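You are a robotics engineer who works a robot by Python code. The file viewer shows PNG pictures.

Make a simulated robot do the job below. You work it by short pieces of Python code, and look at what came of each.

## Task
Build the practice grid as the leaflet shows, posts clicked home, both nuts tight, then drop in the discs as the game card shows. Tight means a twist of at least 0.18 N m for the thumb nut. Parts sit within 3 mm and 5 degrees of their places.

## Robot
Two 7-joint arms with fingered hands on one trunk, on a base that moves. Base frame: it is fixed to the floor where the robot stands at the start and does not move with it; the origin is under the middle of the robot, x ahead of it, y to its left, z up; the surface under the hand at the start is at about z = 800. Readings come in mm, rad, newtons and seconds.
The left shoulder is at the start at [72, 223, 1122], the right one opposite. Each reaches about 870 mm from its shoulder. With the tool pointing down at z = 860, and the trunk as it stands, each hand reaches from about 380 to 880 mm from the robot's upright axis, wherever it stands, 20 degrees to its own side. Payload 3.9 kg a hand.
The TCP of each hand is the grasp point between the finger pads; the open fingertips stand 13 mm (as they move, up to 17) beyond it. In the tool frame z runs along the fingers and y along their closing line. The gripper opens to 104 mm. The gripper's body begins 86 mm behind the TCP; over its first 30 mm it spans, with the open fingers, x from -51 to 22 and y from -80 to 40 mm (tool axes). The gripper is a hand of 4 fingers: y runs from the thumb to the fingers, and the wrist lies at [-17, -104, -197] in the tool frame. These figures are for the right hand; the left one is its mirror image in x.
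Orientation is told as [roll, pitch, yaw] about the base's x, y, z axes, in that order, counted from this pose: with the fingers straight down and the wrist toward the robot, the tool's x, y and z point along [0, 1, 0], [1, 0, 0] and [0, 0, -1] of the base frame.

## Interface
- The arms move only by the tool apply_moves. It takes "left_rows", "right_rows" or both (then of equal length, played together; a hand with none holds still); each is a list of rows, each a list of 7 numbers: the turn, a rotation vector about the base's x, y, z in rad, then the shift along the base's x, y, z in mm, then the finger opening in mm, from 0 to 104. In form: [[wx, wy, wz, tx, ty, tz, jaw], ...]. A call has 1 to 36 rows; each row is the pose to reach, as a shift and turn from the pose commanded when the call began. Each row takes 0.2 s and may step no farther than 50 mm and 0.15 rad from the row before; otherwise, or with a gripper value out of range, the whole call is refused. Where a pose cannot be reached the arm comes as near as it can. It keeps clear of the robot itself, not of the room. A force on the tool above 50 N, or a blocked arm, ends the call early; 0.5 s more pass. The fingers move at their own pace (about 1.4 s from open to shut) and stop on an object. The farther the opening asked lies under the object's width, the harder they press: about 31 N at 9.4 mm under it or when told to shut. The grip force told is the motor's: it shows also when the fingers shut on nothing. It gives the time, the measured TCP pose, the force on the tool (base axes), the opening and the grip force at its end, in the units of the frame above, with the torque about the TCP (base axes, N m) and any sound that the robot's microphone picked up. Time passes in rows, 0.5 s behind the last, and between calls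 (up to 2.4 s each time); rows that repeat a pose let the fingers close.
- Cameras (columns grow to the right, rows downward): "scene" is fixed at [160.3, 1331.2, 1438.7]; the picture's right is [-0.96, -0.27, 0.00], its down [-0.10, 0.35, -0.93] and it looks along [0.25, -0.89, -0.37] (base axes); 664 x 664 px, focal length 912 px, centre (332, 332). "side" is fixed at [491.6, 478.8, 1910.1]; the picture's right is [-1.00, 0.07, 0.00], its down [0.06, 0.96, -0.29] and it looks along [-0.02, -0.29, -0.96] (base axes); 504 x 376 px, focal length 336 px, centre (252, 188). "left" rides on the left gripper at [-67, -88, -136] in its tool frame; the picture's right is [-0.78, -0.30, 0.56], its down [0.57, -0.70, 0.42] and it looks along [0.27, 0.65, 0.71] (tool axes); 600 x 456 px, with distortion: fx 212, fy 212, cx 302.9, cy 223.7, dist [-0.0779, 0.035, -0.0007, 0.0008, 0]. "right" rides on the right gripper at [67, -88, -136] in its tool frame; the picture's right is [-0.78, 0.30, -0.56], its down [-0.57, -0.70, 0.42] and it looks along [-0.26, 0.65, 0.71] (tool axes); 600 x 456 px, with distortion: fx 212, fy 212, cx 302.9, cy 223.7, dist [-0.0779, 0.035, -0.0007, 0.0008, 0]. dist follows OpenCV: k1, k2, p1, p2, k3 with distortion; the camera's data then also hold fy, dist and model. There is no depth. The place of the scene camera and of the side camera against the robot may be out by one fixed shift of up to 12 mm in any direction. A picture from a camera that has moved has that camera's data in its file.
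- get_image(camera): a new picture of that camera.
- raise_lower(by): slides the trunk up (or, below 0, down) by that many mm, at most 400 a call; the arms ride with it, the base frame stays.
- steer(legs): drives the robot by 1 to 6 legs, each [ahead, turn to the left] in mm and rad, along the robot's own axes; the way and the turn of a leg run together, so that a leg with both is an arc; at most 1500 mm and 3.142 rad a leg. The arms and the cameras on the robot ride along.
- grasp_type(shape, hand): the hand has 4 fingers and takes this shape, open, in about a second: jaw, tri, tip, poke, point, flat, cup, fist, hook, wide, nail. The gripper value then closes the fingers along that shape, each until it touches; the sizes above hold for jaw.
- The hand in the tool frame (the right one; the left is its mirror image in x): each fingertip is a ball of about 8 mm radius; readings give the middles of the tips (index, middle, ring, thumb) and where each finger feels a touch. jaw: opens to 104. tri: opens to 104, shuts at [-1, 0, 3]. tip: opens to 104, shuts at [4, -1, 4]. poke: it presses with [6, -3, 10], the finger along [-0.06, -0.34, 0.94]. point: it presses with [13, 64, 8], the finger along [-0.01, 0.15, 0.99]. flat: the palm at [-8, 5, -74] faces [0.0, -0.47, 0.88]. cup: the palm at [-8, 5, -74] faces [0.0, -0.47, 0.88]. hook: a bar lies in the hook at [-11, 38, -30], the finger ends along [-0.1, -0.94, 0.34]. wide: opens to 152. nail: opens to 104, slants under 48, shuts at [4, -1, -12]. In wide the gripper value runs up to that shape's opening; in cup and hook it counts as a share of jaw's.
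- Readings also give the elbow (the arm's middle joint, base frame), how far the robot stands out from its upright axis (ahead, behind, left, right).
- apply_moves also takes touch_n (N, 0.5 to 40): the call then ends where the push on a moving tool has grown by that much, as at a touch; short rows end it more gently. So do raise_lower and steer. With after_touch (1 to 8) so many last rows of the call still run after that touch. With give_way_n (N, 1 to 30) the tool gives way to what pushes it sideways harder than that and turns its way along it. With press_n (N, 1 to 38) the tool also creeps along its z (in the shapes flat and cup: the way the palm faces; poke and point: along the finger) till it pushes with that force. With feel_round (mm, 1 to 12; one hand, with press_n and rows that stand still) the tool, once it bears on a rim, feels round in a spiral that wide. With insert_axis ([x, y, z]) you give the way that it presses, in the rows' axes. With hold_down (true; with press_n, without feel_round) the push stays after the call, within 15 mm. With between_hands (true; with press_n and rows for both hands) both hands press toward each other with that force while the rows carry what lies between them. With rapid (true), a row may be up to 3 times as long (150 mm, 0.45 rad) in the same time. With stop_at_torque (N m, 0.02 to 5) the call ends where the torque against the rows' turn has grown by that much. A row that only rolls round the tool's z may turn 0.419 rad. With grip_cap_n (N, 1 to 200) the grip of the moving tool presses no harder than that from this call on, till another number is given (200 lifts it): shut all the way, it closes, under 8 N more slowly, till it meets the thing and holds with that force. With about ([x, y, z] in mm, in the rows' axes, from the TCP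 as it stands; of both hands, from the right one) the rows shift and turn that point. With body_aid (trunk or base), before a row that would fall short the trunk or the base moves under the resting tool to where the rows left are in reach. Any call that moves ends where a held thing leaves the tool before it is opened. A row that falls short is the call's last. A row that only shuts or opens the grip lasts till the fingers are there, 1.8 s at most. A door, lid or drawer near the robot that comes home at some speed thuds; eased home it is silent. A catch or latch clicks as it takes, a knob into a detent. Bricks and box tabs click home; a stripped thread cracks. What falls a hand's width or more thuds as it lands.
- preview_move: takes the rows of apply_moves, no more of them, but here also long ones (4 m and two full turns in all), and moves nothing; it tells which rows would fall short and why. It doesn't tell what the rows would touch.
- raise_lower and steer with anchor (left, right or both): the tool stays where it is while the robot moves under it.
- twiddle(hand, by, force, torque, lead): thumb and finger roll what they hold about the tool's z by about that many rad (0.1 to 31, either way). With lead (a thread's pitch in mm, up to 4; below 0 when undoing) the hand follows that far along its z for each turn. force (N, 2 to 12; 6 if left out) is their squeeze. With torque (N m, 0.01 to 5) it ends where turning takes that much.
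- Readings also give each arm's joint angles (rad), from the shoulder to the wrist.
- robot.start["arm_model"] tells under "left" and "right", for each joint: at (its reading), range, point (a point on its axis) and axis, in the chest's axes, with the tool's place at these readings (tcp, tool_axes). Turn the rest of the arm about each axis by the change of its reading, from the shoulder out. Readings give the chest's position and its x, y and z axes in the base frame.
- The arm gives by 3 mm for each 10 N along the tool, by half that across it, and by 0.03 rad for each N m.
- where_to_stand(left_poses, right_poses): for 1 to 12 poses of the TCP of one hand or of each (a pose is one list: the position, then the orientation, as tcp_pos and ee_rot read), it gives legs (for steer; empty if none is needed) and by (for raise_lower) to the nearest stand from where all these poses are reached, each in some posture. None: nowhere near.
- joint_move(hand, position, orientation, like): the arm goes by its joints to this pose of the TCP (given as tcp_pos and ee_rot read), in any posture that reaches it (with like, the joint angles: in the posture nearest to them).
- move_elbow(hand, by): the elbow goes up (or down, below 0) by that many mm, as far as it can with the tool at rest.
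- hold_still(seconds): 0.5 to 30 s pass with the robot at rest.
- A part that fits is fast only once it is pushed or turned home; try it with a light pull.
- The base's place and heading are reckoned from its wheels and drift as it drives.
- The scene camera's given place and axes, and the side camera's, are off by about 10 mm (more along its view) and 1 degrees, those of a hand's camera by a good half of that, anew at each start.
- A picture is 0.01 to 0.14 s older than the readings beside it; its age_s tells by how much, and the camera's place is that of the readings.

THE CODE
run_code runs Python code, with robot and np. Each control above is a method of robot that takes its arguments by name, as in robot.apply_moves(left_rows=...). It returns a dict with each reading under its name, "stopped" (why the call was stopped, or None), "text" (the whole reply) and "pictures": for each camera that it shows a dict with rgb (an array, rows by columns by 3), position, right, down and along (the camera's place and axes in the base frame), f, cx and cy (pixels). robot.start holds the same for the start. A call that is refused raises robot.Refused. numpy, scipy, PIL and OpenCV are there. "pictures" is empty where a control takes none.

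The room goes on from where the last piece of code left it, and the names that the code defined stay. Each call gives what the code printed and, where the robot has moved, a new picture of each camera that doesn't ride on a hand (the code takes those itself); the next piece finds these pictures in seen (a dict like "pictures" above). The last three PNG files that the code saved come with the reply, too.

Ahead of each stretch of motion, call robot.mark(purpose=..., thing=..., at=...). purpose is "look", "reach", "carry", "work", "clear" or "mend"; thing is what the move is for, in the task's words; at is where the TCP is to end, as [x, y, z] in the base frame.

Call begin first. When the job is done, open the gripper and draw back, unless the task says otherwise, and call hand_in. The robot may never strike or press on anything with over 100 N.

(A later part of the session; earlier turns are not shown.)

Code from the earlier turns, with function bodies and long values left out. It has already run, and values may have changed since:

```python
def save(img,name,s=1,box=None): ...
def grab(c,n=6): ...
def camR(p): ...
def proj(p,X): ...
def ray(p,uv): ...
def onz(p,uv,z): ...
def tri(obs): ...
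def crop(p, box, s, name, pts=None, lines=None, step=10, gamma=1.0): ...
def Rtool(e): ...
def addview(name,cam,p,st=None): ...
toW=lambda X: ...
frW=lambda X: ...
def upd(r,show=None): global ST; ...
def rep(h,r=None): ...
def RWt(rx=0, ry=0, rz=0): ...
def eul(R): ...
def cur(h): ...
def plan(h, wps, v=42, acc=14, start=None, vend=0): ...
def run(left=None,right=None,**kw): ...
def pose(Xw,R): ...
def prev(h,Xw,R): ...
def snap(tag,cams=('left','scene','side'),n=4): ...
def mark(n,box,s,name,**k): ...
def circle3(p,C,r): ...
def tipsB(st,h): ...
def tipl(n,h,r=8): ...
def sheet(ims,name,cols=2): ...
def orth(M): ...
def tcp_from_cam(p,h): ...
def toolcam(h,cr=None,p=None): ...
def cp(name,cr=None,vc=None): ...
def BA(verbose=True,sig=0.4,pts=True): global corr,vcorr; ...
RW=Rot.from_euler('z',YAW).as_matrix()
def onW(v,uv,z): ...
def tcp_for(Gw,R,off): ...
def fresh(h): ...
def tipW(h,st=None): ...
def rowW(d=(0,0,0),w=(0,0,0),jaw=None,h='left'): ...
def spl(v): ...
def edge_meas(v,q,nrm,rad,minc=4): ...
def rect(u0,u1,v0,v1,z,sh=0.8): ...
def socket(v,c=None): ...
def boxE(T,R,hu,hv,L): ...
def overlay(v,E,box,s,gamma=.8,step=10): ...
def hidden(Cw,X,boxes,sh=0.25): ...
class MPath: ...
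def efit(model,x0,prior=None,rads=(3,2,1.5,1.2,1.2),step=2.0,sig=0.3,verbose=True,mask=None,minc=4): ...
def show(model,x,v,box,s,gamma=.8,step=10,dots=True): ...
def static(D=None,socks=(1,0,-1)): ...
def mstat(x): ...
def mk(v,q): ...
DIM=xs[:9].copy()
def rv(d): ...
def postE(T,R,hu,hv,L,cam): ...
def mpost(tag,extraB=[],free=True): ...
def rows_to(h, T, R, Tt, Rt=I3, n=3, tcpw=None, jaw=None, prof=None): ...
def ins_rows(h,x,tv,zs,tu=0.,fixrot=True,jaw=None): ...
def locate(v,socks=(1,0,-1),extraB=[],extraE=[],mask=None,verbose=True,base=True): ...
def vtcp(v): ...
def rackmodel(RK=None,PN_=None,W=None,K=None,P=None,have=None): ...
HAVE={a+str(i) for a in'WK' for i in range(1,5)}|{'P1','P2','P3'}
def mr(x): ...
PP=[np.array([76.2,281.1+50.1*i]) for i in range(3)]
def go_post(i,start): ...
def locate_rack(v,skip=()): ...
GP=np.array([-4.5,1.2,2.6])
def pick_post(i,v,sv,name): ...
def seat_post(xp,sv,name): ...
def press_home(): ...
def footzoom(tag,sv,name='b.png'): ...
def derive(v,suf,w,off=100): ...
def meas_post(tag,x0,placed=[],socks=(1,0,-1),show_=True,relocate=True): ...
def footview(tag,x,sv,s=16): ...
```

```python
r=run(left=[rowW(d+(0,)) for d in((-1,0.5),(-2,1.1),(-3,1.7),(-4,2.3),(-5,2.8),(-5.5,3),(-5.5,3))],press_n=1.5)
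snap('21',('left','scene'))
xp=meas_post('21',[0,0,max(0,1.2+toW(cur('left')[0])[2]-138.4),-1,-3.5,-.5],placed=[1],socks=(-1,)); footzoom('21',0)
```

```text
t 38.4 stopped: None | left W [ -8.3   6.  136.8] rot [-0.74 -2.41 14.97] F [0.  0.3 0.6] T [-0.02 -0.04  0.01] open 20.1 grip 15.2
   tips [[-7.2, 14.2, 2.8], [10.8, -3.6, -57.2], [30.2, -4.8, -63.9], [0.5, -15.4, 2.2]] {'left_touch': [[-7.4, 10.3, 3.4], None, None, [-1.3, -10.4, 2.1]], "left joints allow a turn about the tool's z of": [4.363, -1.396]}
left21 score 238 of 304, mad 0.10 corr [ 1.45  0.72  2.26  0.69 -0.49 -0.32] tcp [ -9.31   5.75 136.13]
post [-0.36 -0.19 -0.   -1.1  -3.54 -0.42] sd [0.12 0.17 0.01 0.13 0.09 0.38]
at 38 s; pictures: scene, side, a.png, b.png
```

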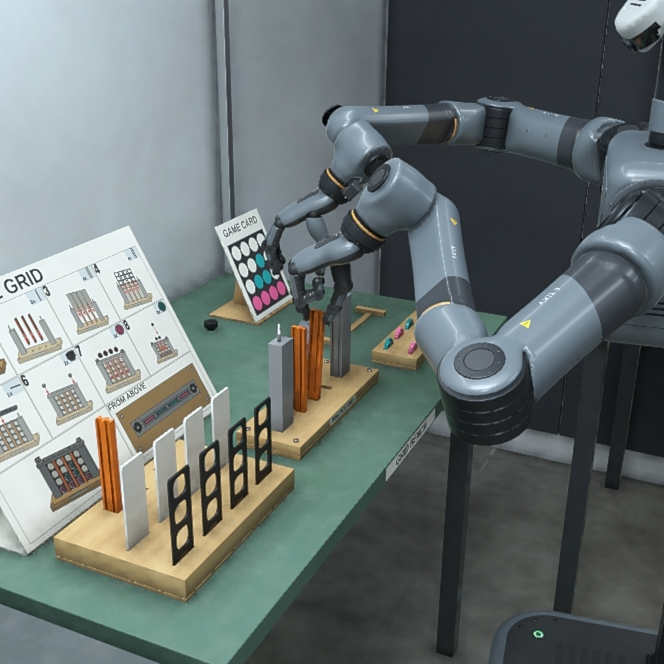

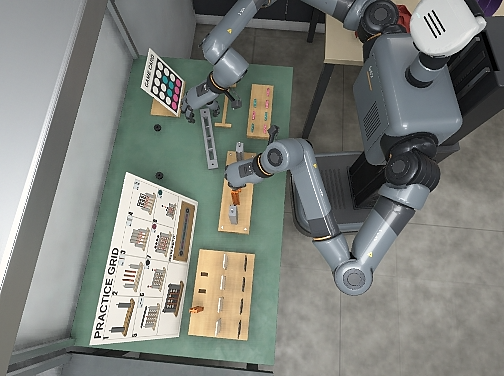

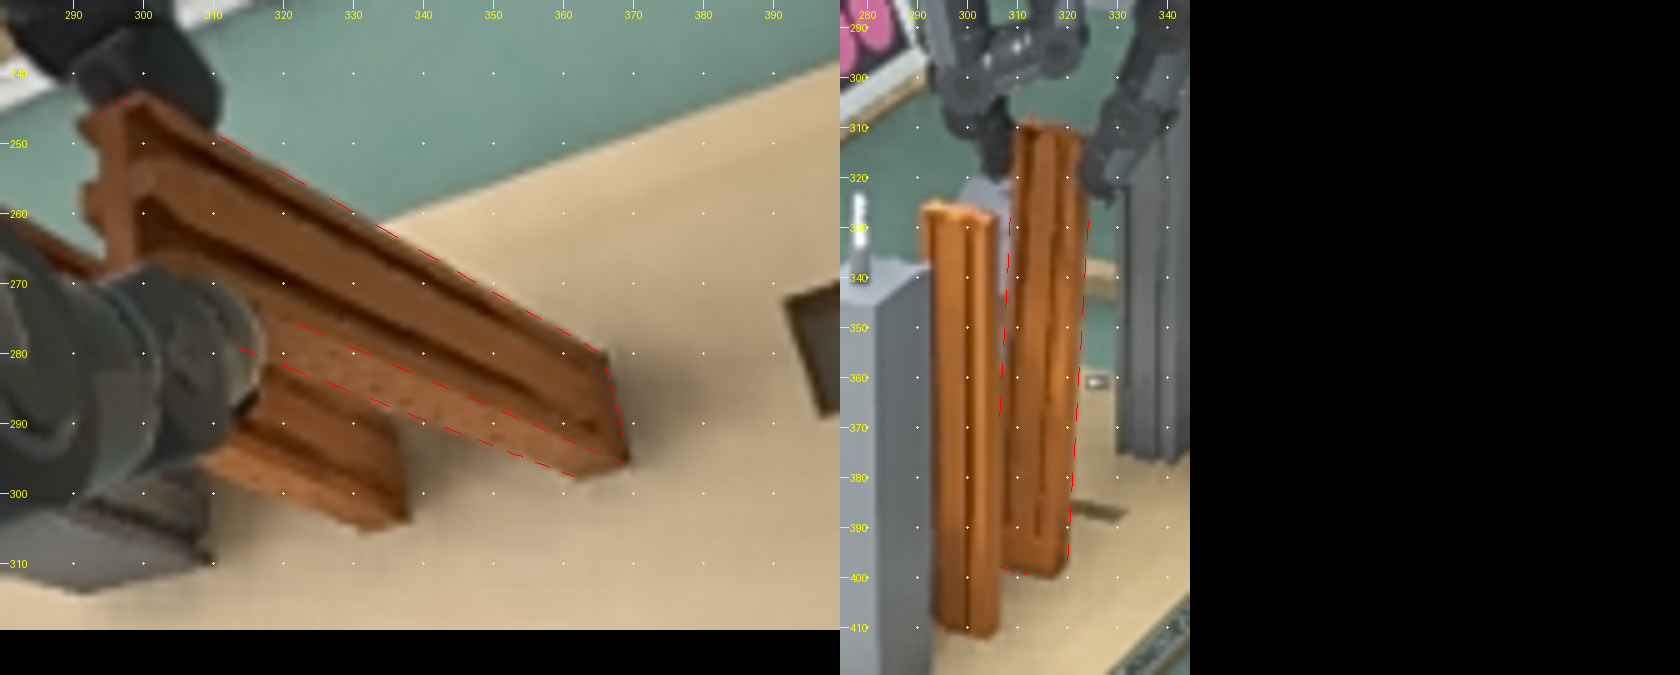

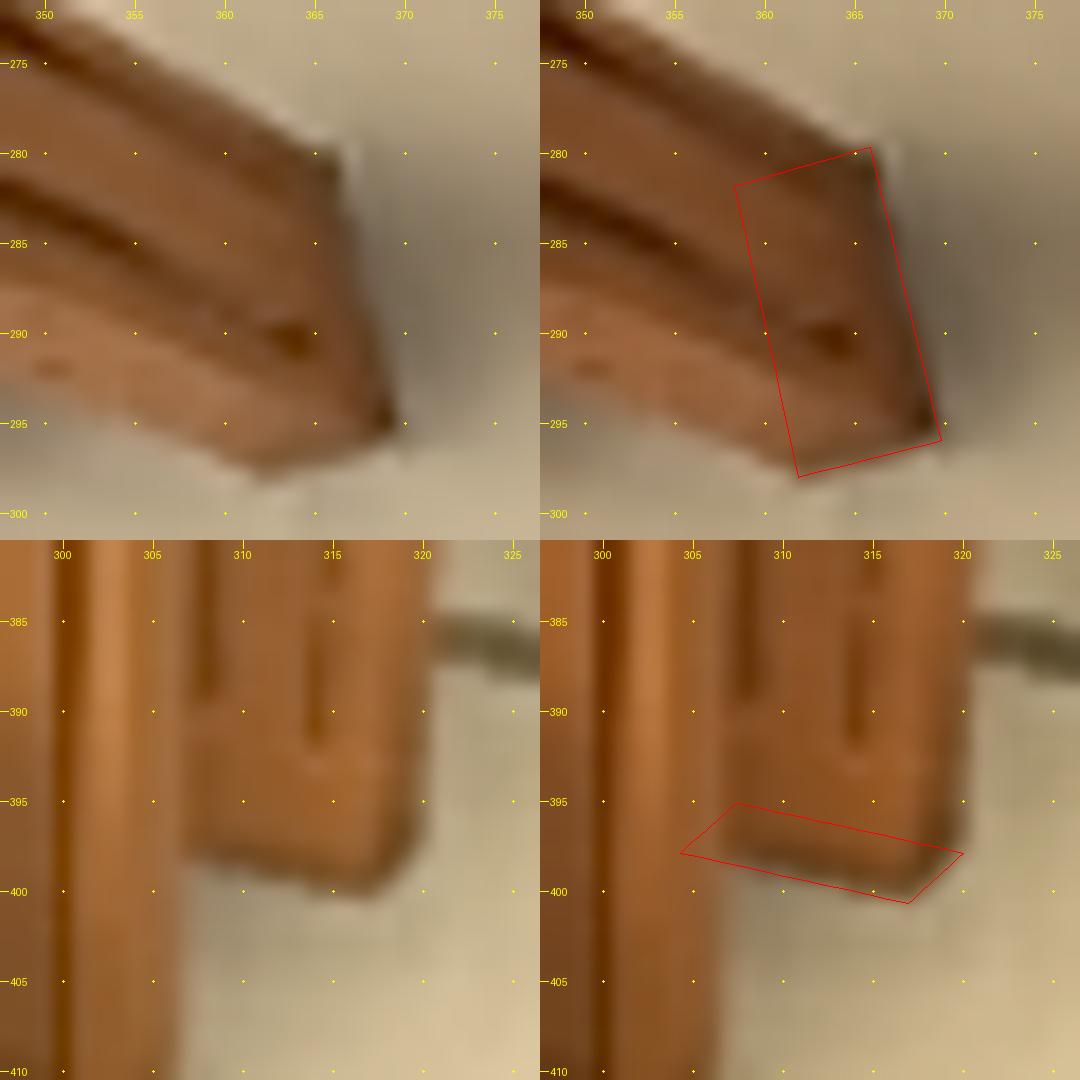

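```python
r=run(left=[rowW(d) for d in((0,0,-1.5),(0.7,-0.2,-3.2),(2.5,-0.8,-5),(4.7,-1.5,-6.7),(6.6,-2.1,-8.3),(7.6,-2.4,-9.5))],touch_n=4)
if not r['stopped']: r=press_home()
snap('22',('left','scene'))
xp=meas_post('22',[0,0,0,0,0 if 'heard' in r else -2,-.5],placed=[1],socks=(-1,))
```

```text
t 40.1 stopped: None | left W [ -0.4   4.1 126.5] rot [-0.69 -2.29 14.85] F [ 0.1  0.4 -0.1] T [-0.03 -0.01  0.02] open 20.1 grip 15.7
   tips [[-7.2, 14.2, 2.8], [10.8, -3.6, -57.2], [30.2, -4.8, -63.9], [0.5, -15.4, 2.2]] {'left_touch': [[-7.7, 9.6, 2.8], None, None, [-0.9, -9.0, 1.3]], "left joints allow a turn about the tool's z of": [4.363, -1.571]}
t 41.7 stopped: None | left W [  0.5   3.4 121.3] rot [-0.92 -2.75 14.91] F [0.8 0.3 9.3] T [-0.04  0.02  0.  ] open 20.9 grip 14.9
   tips [[-7.2, 14.2, 2.8], [10.8, -3.6, -57.2], [30.2, -4.8, -63.9], [0.5, -15.4, 2.2]] {'left_touch': [[-6.9, 10.0, 2.5], None, None, [-1.1, -10.0, 1.7]], "left joints allow a turn about the tool's z of": [4.363, -1.396], 'heard': 'snap'}
left22 score 258 of 326, mad 0.13 corr [ 1.5   1.41  1.87  1.28 -0.78  0.11] tcp [ -1.11   2.76 121.51]
post [ 0.21  0.14  0.    0.26 -0.18 -0.56] sd [0.13 0.16 0.01 0.13 0.11 0.34]
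at 42 s; pictures: scene, side, a.png
```

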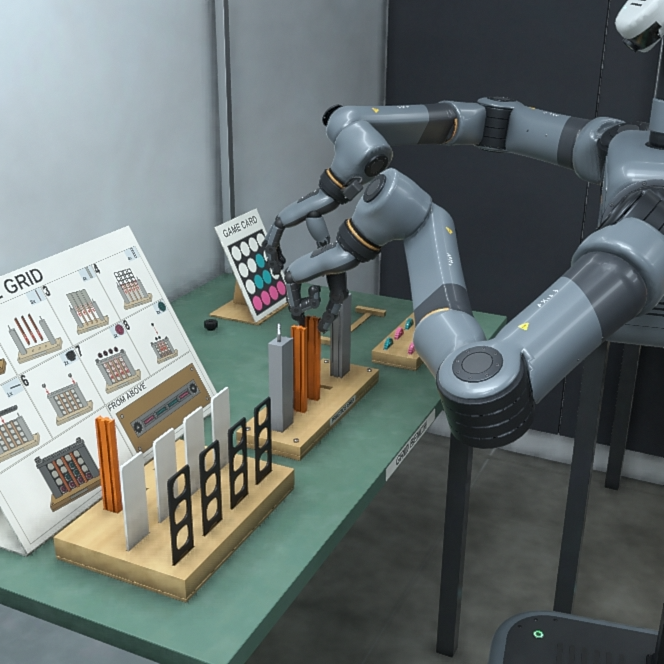

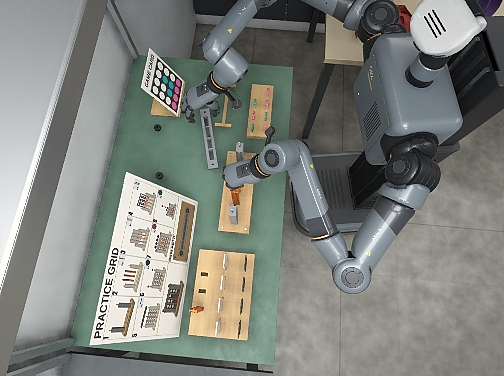

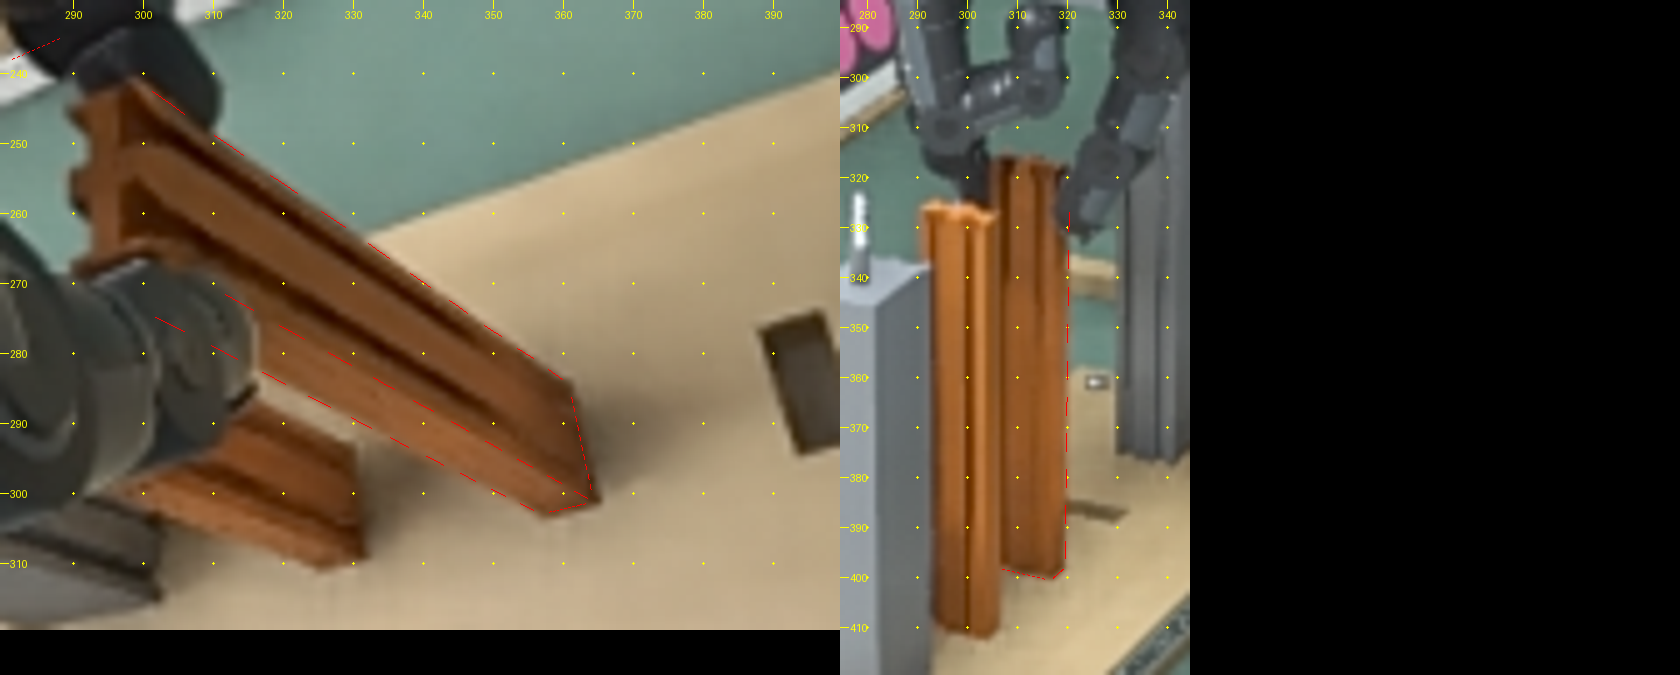

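```python
r=run(left=[rowW((0,0,d)) for d in (3.5,7,9,9)])
if r['left_force'][2]<-2:
    start=(frW((-1.1-1.3,2.8+3,125-1.5)),cur('left')[1])
    a,b,g=go_post(2,start)
    robot.mark(purpose='reach',thing='third orange post',at=g.tolist())
    r=run(left=a+b)
    snap('23',('left',)); m_,x_=locate_rack('left23')
    print('target',toW(g)); show(m_,x_,'left23',(270,220,600,456),4).save('a.png')
```

```text
t 42.6 stopped: None | left W [ -0.3   4.7 123.6] rot [-0.74 -2.29 14.79] F [-0.2  0.2  0.3] T [-0.05 -0.01 -0.01] open 20.2 grip 14.9
   tips [[-7.9, 14.5, 2.6], [10.8, -3.6, -57.2], [30.2, -4.8, -63.9], [0.5, -15.4, 2.2]] {'left_touch': [[-7.7, 9.4, 3.4], None, None, [-1.9, -10.6, 2.2]], "left joints allow a turn about the tool's z of": [4.363, -1.571]}
at 43 s; pictures: scene, side
```

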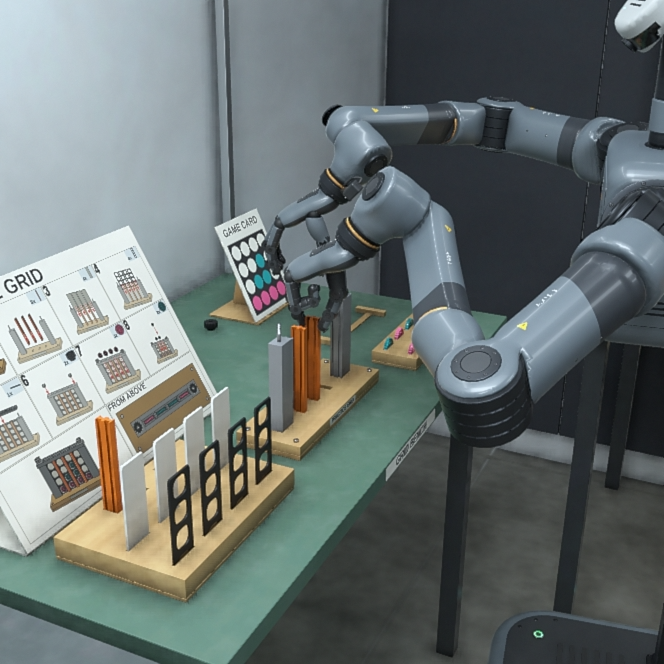

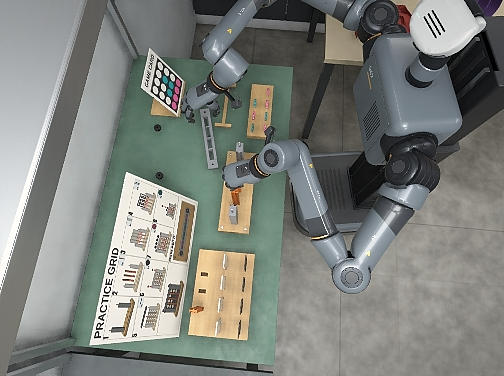

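```python
r=run(left=[rowW((0,0,d)) for d in (1.5,2.6,2.6)])
if r['left_force'][2]<-2:
    start=(frW((-1.1-1.3,2.8+3,126-1.5)),cur('left')[1])
    a,b,g=go_post(2,start)
    robot.mark(purpose='reach',thing='third orange post',at=g.tolist())
    r=run(left=a+b)
    snap('23',('left',)); m_,x_=locate_rack('left23')
    print('target',toW(g)); show(m_,x_,'left23',(270,220,600,456),4).save('a.png')
```

```text
t 43.3 stopped: None | left W [ -0.5   4.2 123.5] rot [-0.74 -2.18 14.79] F [-0.7  0.9 -5.2] T [ 0.01  0.01 -0.02] open 20.0 grip 15.0
   tips [[-7.9, 14.5, 2.6], [10.8, -3.6, -57.2], [30.2, -4.8, -63.9], [-0.9, -15.7, 2.1]] {'left_touch': [[-6.7, 9.9, 3.0], None, None, [-1.6, -10.4, 2.3]], "left joints allow a turn about the tool's z of": [4.363, -1.571]}
[[-2.0, 6.0, 135.0], [-2.0, 6.0, 156.0], [3.0, 15.0, 174.0], [16.0, 42.0, 180.0], [34.0, 78.0, 184.0], [46.0, 117.0, 185.0], [51.0, 159.0, 183.0], [56.0, 200.0, 181.0], [60.0, 241.0, 179.0], [64.0, 283.0, 177.0], [68.0, 321.0, 175.0], [71.0, 352.0, 174.0], [73.0, 374.0, 168.0], [74.0, 383.0, 155.0], [74.0, 385.0, 140.0], [74.0, 385.0, 126.0], [74.0, 385.0, 120.0]]
t 49.1 stopped: None | left W [ 76.8 383.7 123.1] rot [ 0.11 -0.06 12.56] F [-0.3  0.8 -0.2] T [-0.02 -0.   -0.02] open 32.6 grip 0.1
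   tips [[-9.2, 24.5, 4.7], [11.2, -3.7, -46.0], [30.4, -7.2, -54.0], [0.8, -27.4, 3.6]] {"left joints allow a turn about the tool's z of": [0.873, -2.094]}
left23 score 262 of 355, mad 0.14 corr [ 1.64  1.91  2.95  0.15 -0.03  2.1 ] tcp [ 75.77 383.67 121.81]
target [ 74.44 385.   120.  ]
at 49 s; pictures: scene, side, a.png
```

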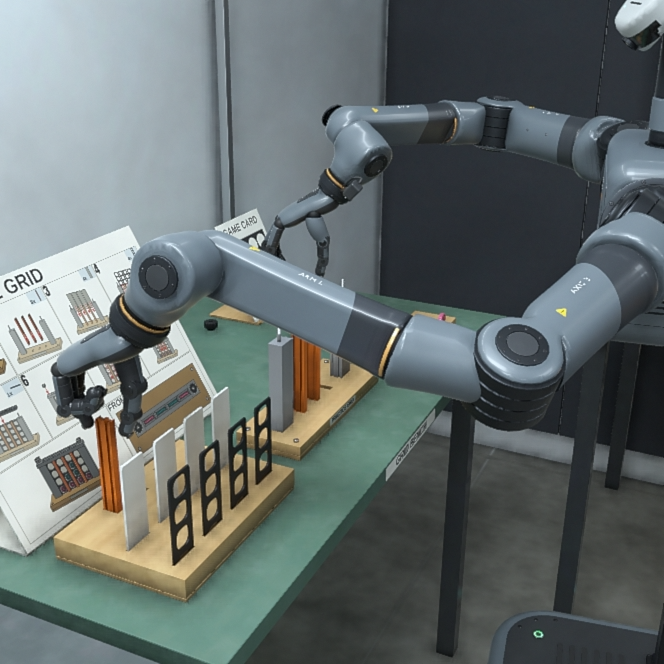

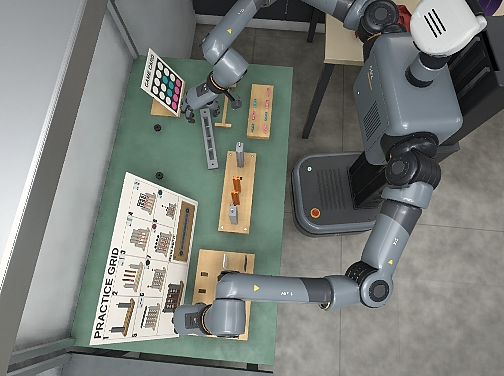

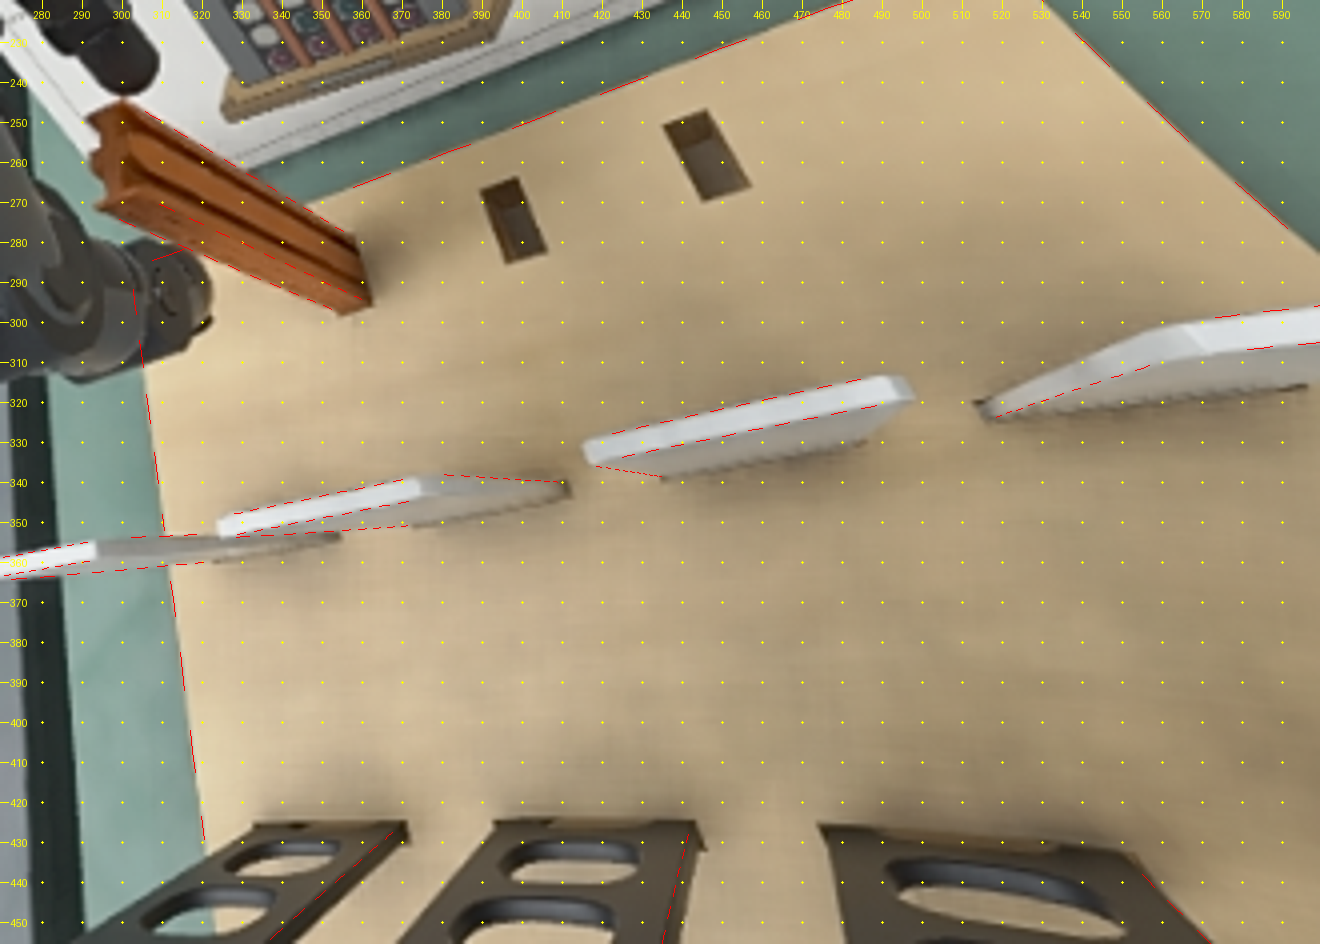

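```python
def pick_post(i,v,sv,name):
    a,Ra=vtcp(v); d=toW(frW((*PP[i],117))-Ra@GP)-toW(a); print('shift',d)
    r=run(left=[rowW(d*.7,jaw=32),rowW(d,jaw=27),rowW(d,jaw=6)],grip_cap_n=15)
    if r['stopped'] or not 15<r['left_opening']<23: return False
    HAVE.discard('P%d'%(i+1))
    w0=toW(a)+d; st=(frW(w0),Ra); off=w0-np.r_[PP[i],-17]
    dR=rv([-1.2,-2,1.5]); end=np.array([2.2,sv-0.3,5])+dR@off; Re=RW@dR@RW.T@Ra
    robot.mark(purpose='carry',thing=name,at=frW(end-[0,0,17]).tolist())
    rows=plan('left',[dict(p=frW(w0+[0,0,48]),r=16,v=16),dict(p=frW((58,end[1]+14,164)),r=45,R=Re),dict(p=frW(end))],v=40,acc=9,start=st)
    print((np.array(rows)[:,3:6]@RW+w0).round(0).tolist())
    r=run(left=rows+[rows[-1]]*2); return True
if pick_post(2,'left23',-DIM[2],'third orange post'):
    snap('24',('left','scene'))
    xp=meas_post('24',[1,-DIM[2]-1,5,-1.2,-2,0],placed=[1,0],socks=()); footzoom('24',-DIM[2])
```

```text
shift [-1.72  1.75 -2.2 ]
t 51.1 stopped: None | left W [ 74.  385.  120.2] rot [ 0.11 -0.06 12.56] F [-0.1  0.2 -0.1] T [-0.01 -0.02  0.06] open 16.9 grip 14.8
   tips [[-8.2, 13.3, 3.7], [11.2, -2.9, -50.6], [29.7, -6.8, -59.3], [2.1, -16.1, 1.6]] {'left_touch': [[-6.6, 8.9, 4.4], None, None, [-0.3, -10.8, 1.7]], "left joints allow a turn about the tool's z of": [0.873, -2.094]}
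[[74.0, 385.0, 127.0], [74.0, 385.0, 142.0], [74.0, 385.0, 158.0], [74.0, 371.0, 167.0], [73.0, 346.0, 167.0], [71.0, 312.0, 167.0], [70.0, 273.0, 167.0], [68.0, 234.0, 166.0], [67.0, 195.0, 166.0], [65.0, 155.0, 166.0], [63.0, 116.0, 165.0], [62.0, 77.0, 165.0], [60.0, 38.0, 165.0], [57.0, 4.0, 164.0], [43.0, -20.0, 158.0], [24.0, -30.0, 152.0], [9.0, -34.0, 146.0], [-1.0, -36.0, 143.0], [-5.0, -37.0, 141.0]]
t 55.4 stopped: None | left W [ -3.2 -37.  140.4] rot [-1.6  -1.55 13.82] F [ 0.2  0.6 -0.1] T [-0.01  0.02  0.  ] open 15.8 grip 15.0
   tips [[-8.2, 13.3, 3.7], [10.5, -2.9, -56.9], [30.9, -4.1, -65.7], [0.0, -17.8, 3.4]] {'left_mean force': [0.21, 0.0, -0.42], 'left_touch': [[-7.2, 9.3, 4.2], None, None, [-1.3, -11.0, 2.4]], 'right_mean force': [0.3, 0.53, 0.37], "left joints allow a turn about the tool's z of": [4.363, -1.396]}
left24 score 245 of 301, mad 0.09 corr [ 0.69  0.29  2.45  0.23  0.   -0.66] tcp [ -4.83 -37.59 141.23]
post [ -0.16 -45.28   5.    -1.27  -2.06  -0.72] sd [0.14 0.18 0.01 0.13 0.11 0.35]
at 55 s; pictures: scene, side, a.png, b.png
```

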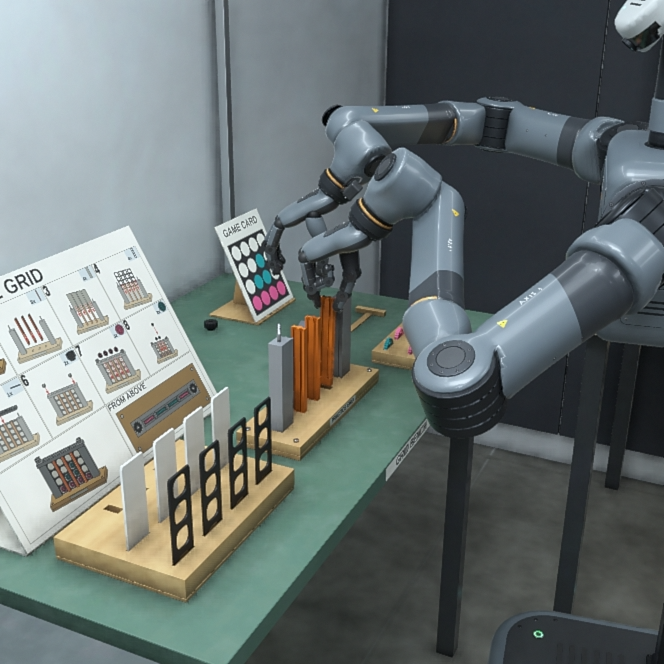

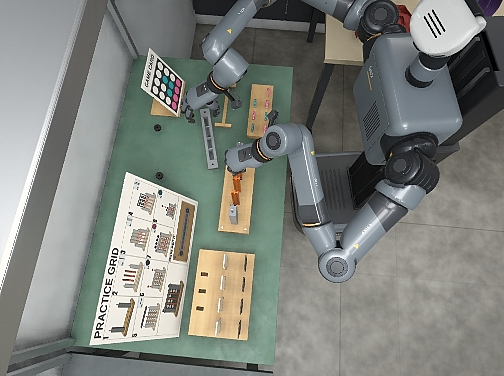

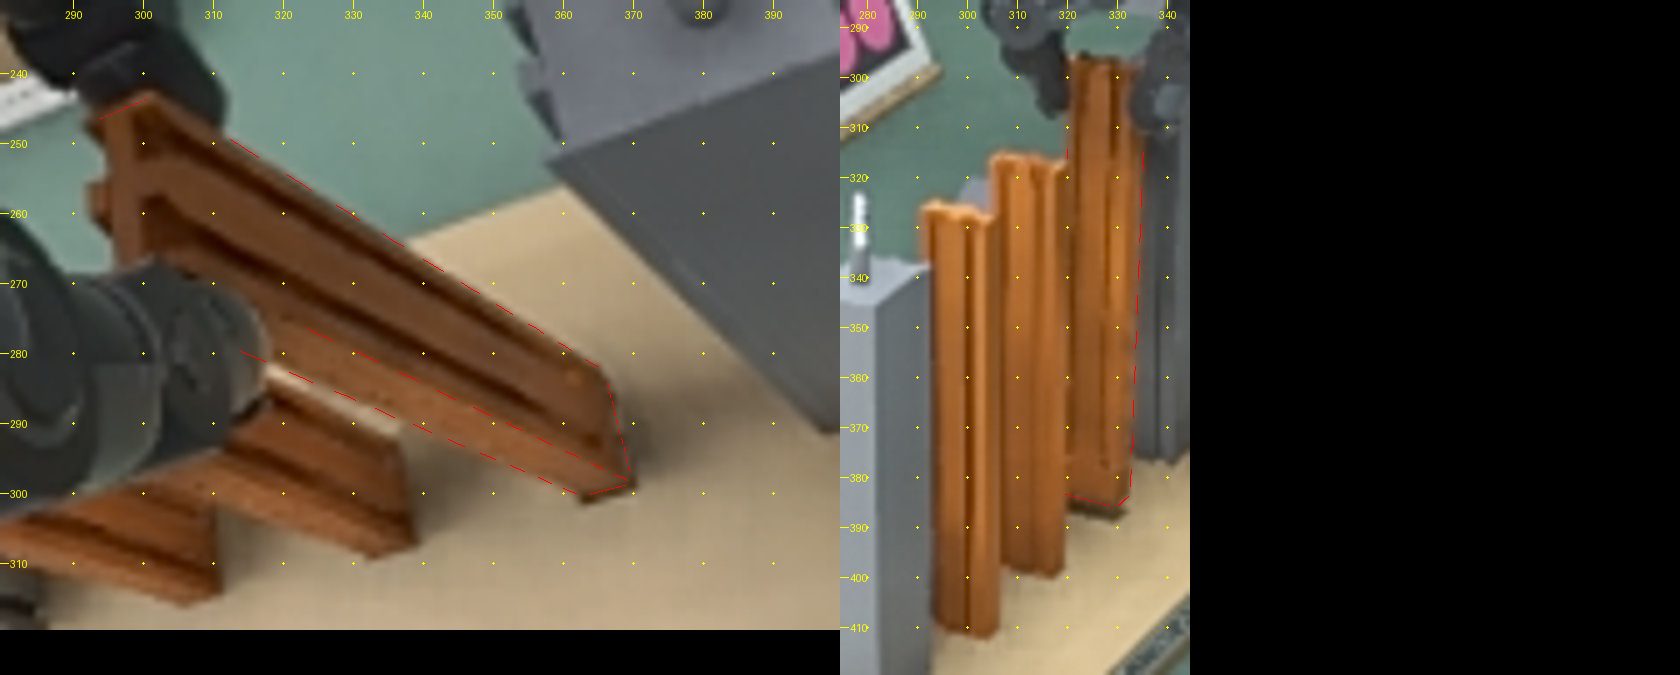

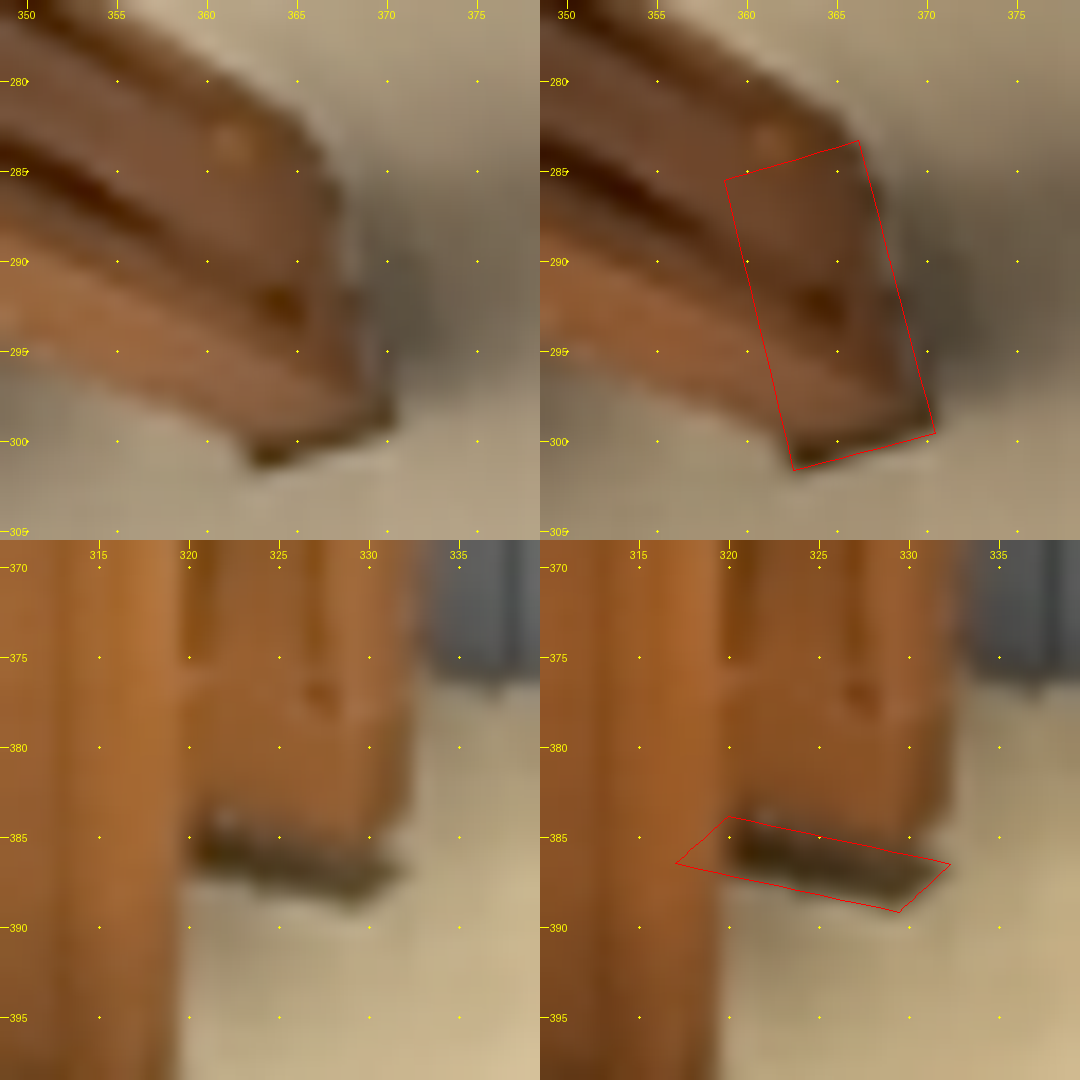

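```python
robot.mark(purpose='work',thing='third orange post',at=frW((-1,-40.5,122)).tolist())
r=run(left=[rowW((0.9,0.3,-2)),rowW((1.5,0.5,-4.3)),rowW((1.5,0.5,-5.3))])
r=run(left=[rowW(d+(0,)) for d in((-0.3,0.2),(-1.2,0.9),(-2.3,1.7),(-3.4,2.5),(-4.5,3.2),(-5.2,3.6))],press_n=1.5)
snap('25',('left','scene'))
xp=meas_post('25',[0,-DIM[2],0,-2,-3.5,0],placed=[1,0],socks=()); footzoom('25',-DIM[2])
```

```text
t 56.3 stopped: None | left W [ -2.9 -36.4 137. ] rot [-1.66 -1.49 13.76] F [-0.   0.3 -0.2] T [-0.01 -0.01  0.  ] open 15.8 grip 15.1
   tips [[-8.2, 13.3, 3.7], [10.5, -2.9, -56.9], [30.9, -4.1, -65.7], [0.0, -17.8, 3.4]] {'left_touch': [[-7.4, 9.4, 3.8], None, None, [-1.8, -10.7, 2.9]], "left joints allow a turn about the tool's z of": [4.363, -1.396]}
t 58.0 stopped: None | left W [ -8.3 -32.1 135.3] rot [-1.66 -1.49 13.76] F [ 0.4 -0.2 -0.9] T [-0.04 -0.07  0.01] open 15.8 grip 15.4
   tips [[-8.2, 13.3, 3.7], [10.5, -2.9, -56.9], [30.9, -4.1, -65.7], [0.0, -17.8, 3.4]] {'left_touch': [[-6.8, 9.2, 4.5], None, None, [-2.3, -10.4, 3.0]], "left joints allow a turn about the tool's z of": [4.363, -1.396]}
left25 score 245 of 294, mad 0.10 corr [ 0.33 -0.54  2.77  0.21 -0.57  0.66] tcp [ -8.36 -33.33 135.49]
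post [ -0.02 -44.06   0.    -1.79  -4.39   0.22] sd [0.14 0.19 0.01 0.15 0.11 0.38]
at 58 s; pictures: scene, side, a.png, b.png
```

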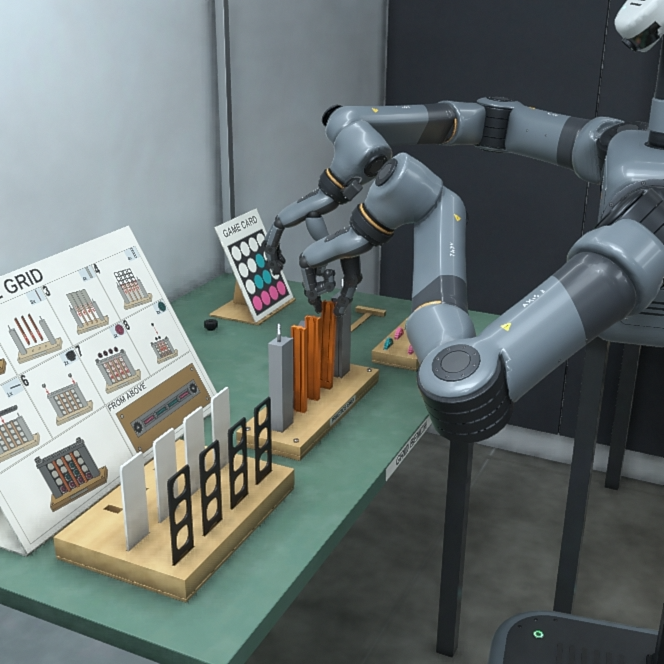

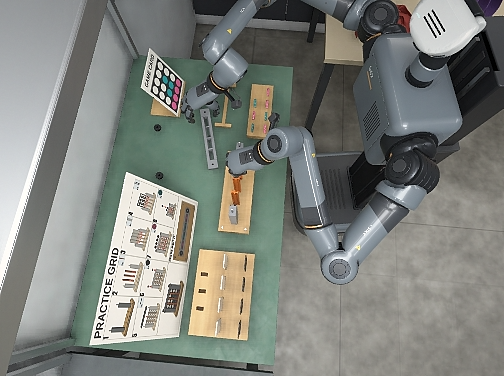

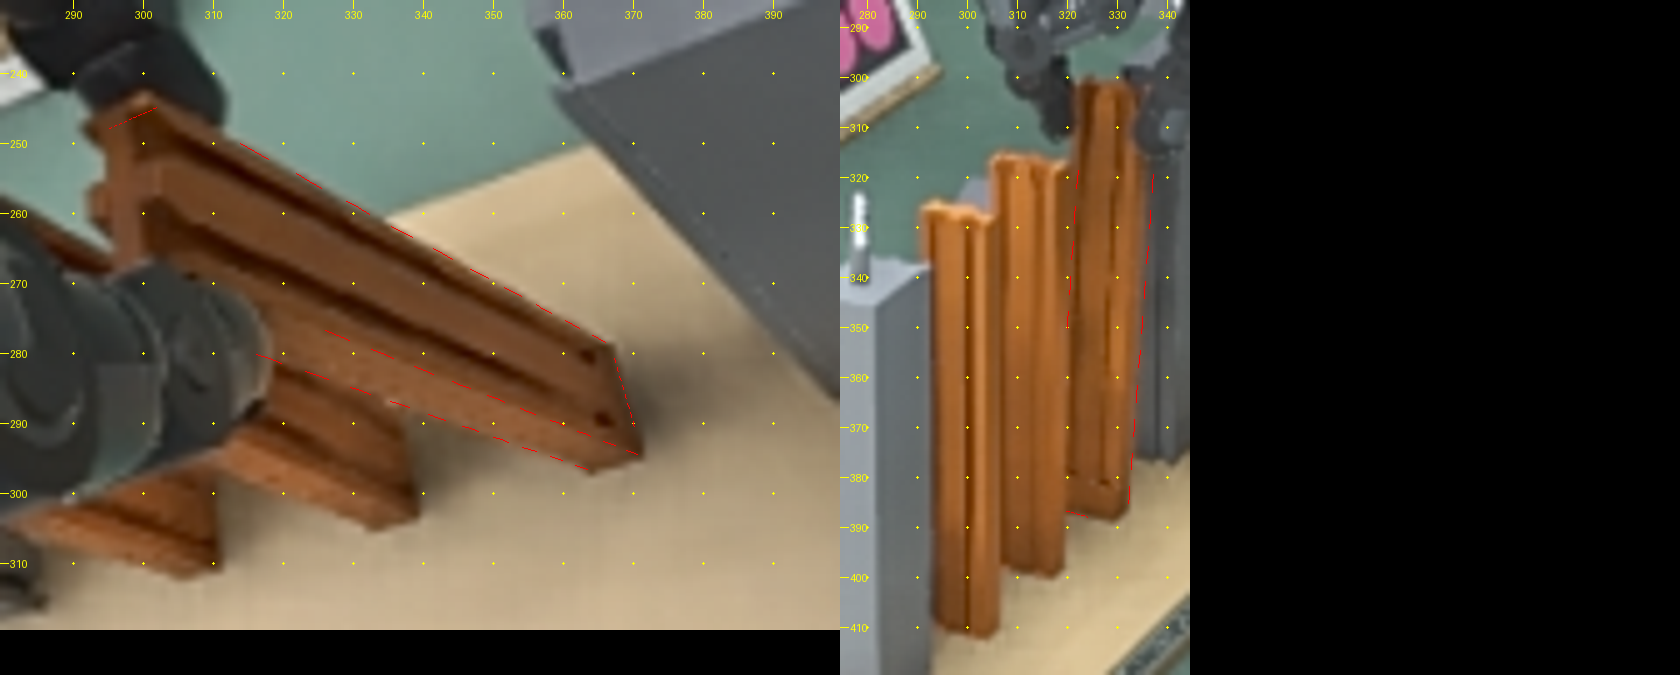

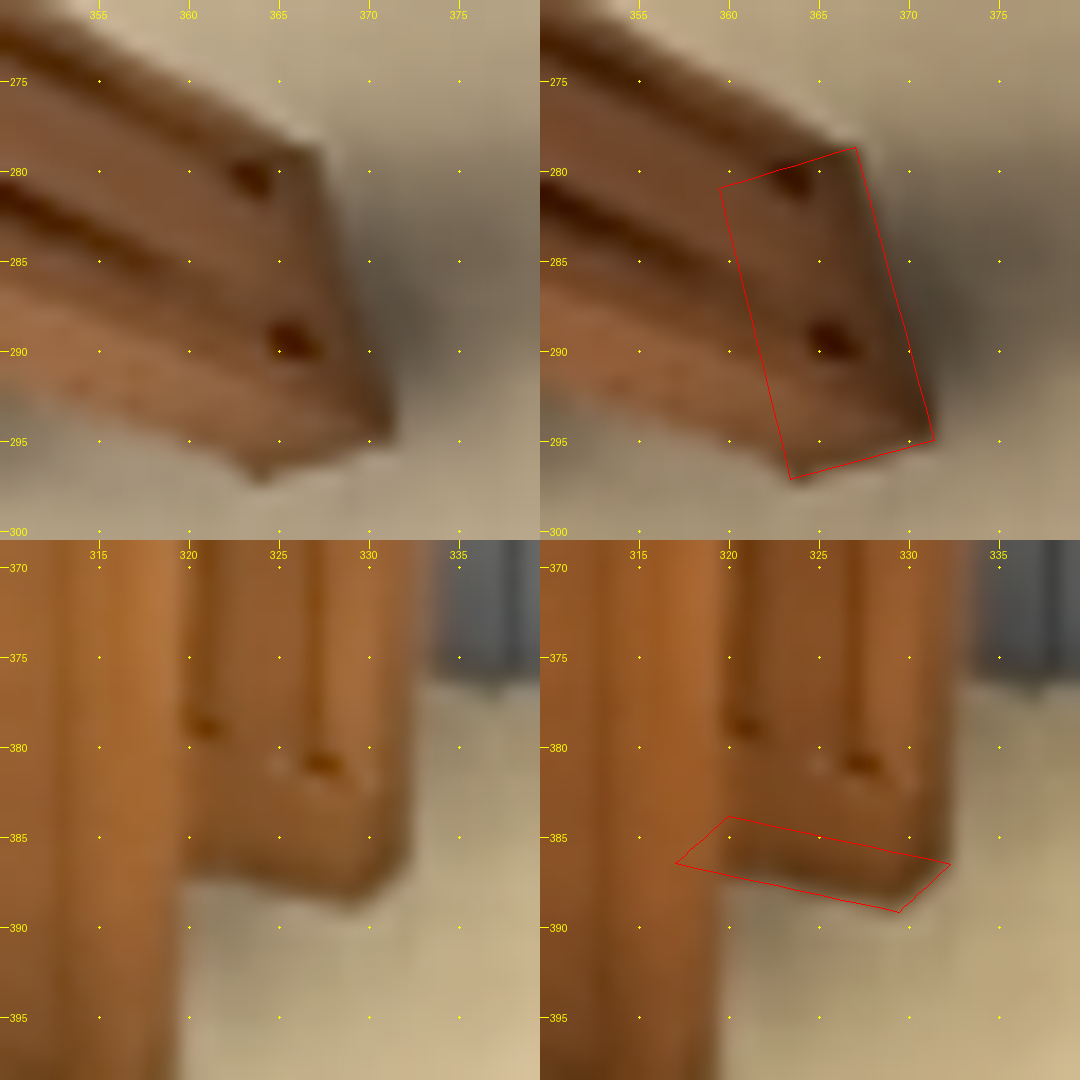

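```python
D=np.array([9.8,-4.0]); Wr=np.array([1.2,2.0,0])
r=run(left=[rowW((*(D*a),z),Wr*a) for a,z in((0,-1.5),(.1,-3.2),(.35,-5),(.62,-6.7),(.87,-8.2),(1,-9.3))],touch_n=4)
if not r['stopped']: r=press_home()
if 'snap' in str(r.get('heard')):
    snap('26',('left','scene'))
    xp=meas_post('26',[0,-DIM[2],0,0,0,-.5],placed=[1,0],socks=())
    r=run(left=[rowW((0,0,d)) for d in (3.5,7,9.5,11,11)])
```

```text
t 59.7 stopped: None | left W [  2.1 -37.2 126.6] rot [ 0.23 -0.17 13.88] F [ 0.  -0.7  0.1] T [ 0.03  0.01 -0.03] open 15.8 grip 15.4
   tips [[-8.2, 13.3, 3.7], [10.5, -2.9, -56.9], [30.9, -4.1, -65.7], [0.0, -17.8, 3.4]] {'left_touch': [[-7.0, 8.9, 4.0], None, None, [-0.8, -10.8, 3.1]], "left joints allow a turn about the tool's z of": [4.014, -1.047]}
t 61.6 stopped: None | left W [  2.  -37.2 121.7] rot [ 0.   -0.69 13.71] F [-3.5 -2.   9.8] T [-0.06  0.03 -0.02] open 15.8 grip 14.7
   tips [[-8.2, 13.3, 3.7], [10.5, -2.9, -56.9], [30.9, -4.1, -65.7], [0.0, -17.8, 3.4]] {'left_touch': [[-6.6, 7.9, 3.2], None, None, [-1.0, -11.2, 2.8]], "left joints allow a turn about the tool's z of": [3.84, -0.873], 'heard': 'snap'}
left26 score 273 of 341, mad 0.11 corr [ 1.08  0.33  2.62  0.56 -0.23  0.07] tcp [  0.93 -38.83 121.33]
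post [ -0.19 -44.09   0.    -0.24   0.18  -1.56] sd [0.14 0.17 0.01 0.15 0.12 0.35]
t 62.6 stopped: None | left W [  1.  -37.5 124.5] rot [ 0.23 -0.11 13.53] F [-1.3 -2.2 -4.3] T [ 0.01 -0.04 -0.06] open 15.7 grip 14.6
   tips [[-8.2, 13.3, 3.7], [10.5, -2.9, -56.9], [30.9, -4.1, -65.7], [0.0, -17.8, 3.4]] {'left_touch': [[-7.1, 8.4, 4.9], None, None, [-1.0, -11.1, 3.0]], "left joints allow a turn about the tool's z of": [4.014, -1.047]}
at 63 s; pictures: scene, side, a.png
```

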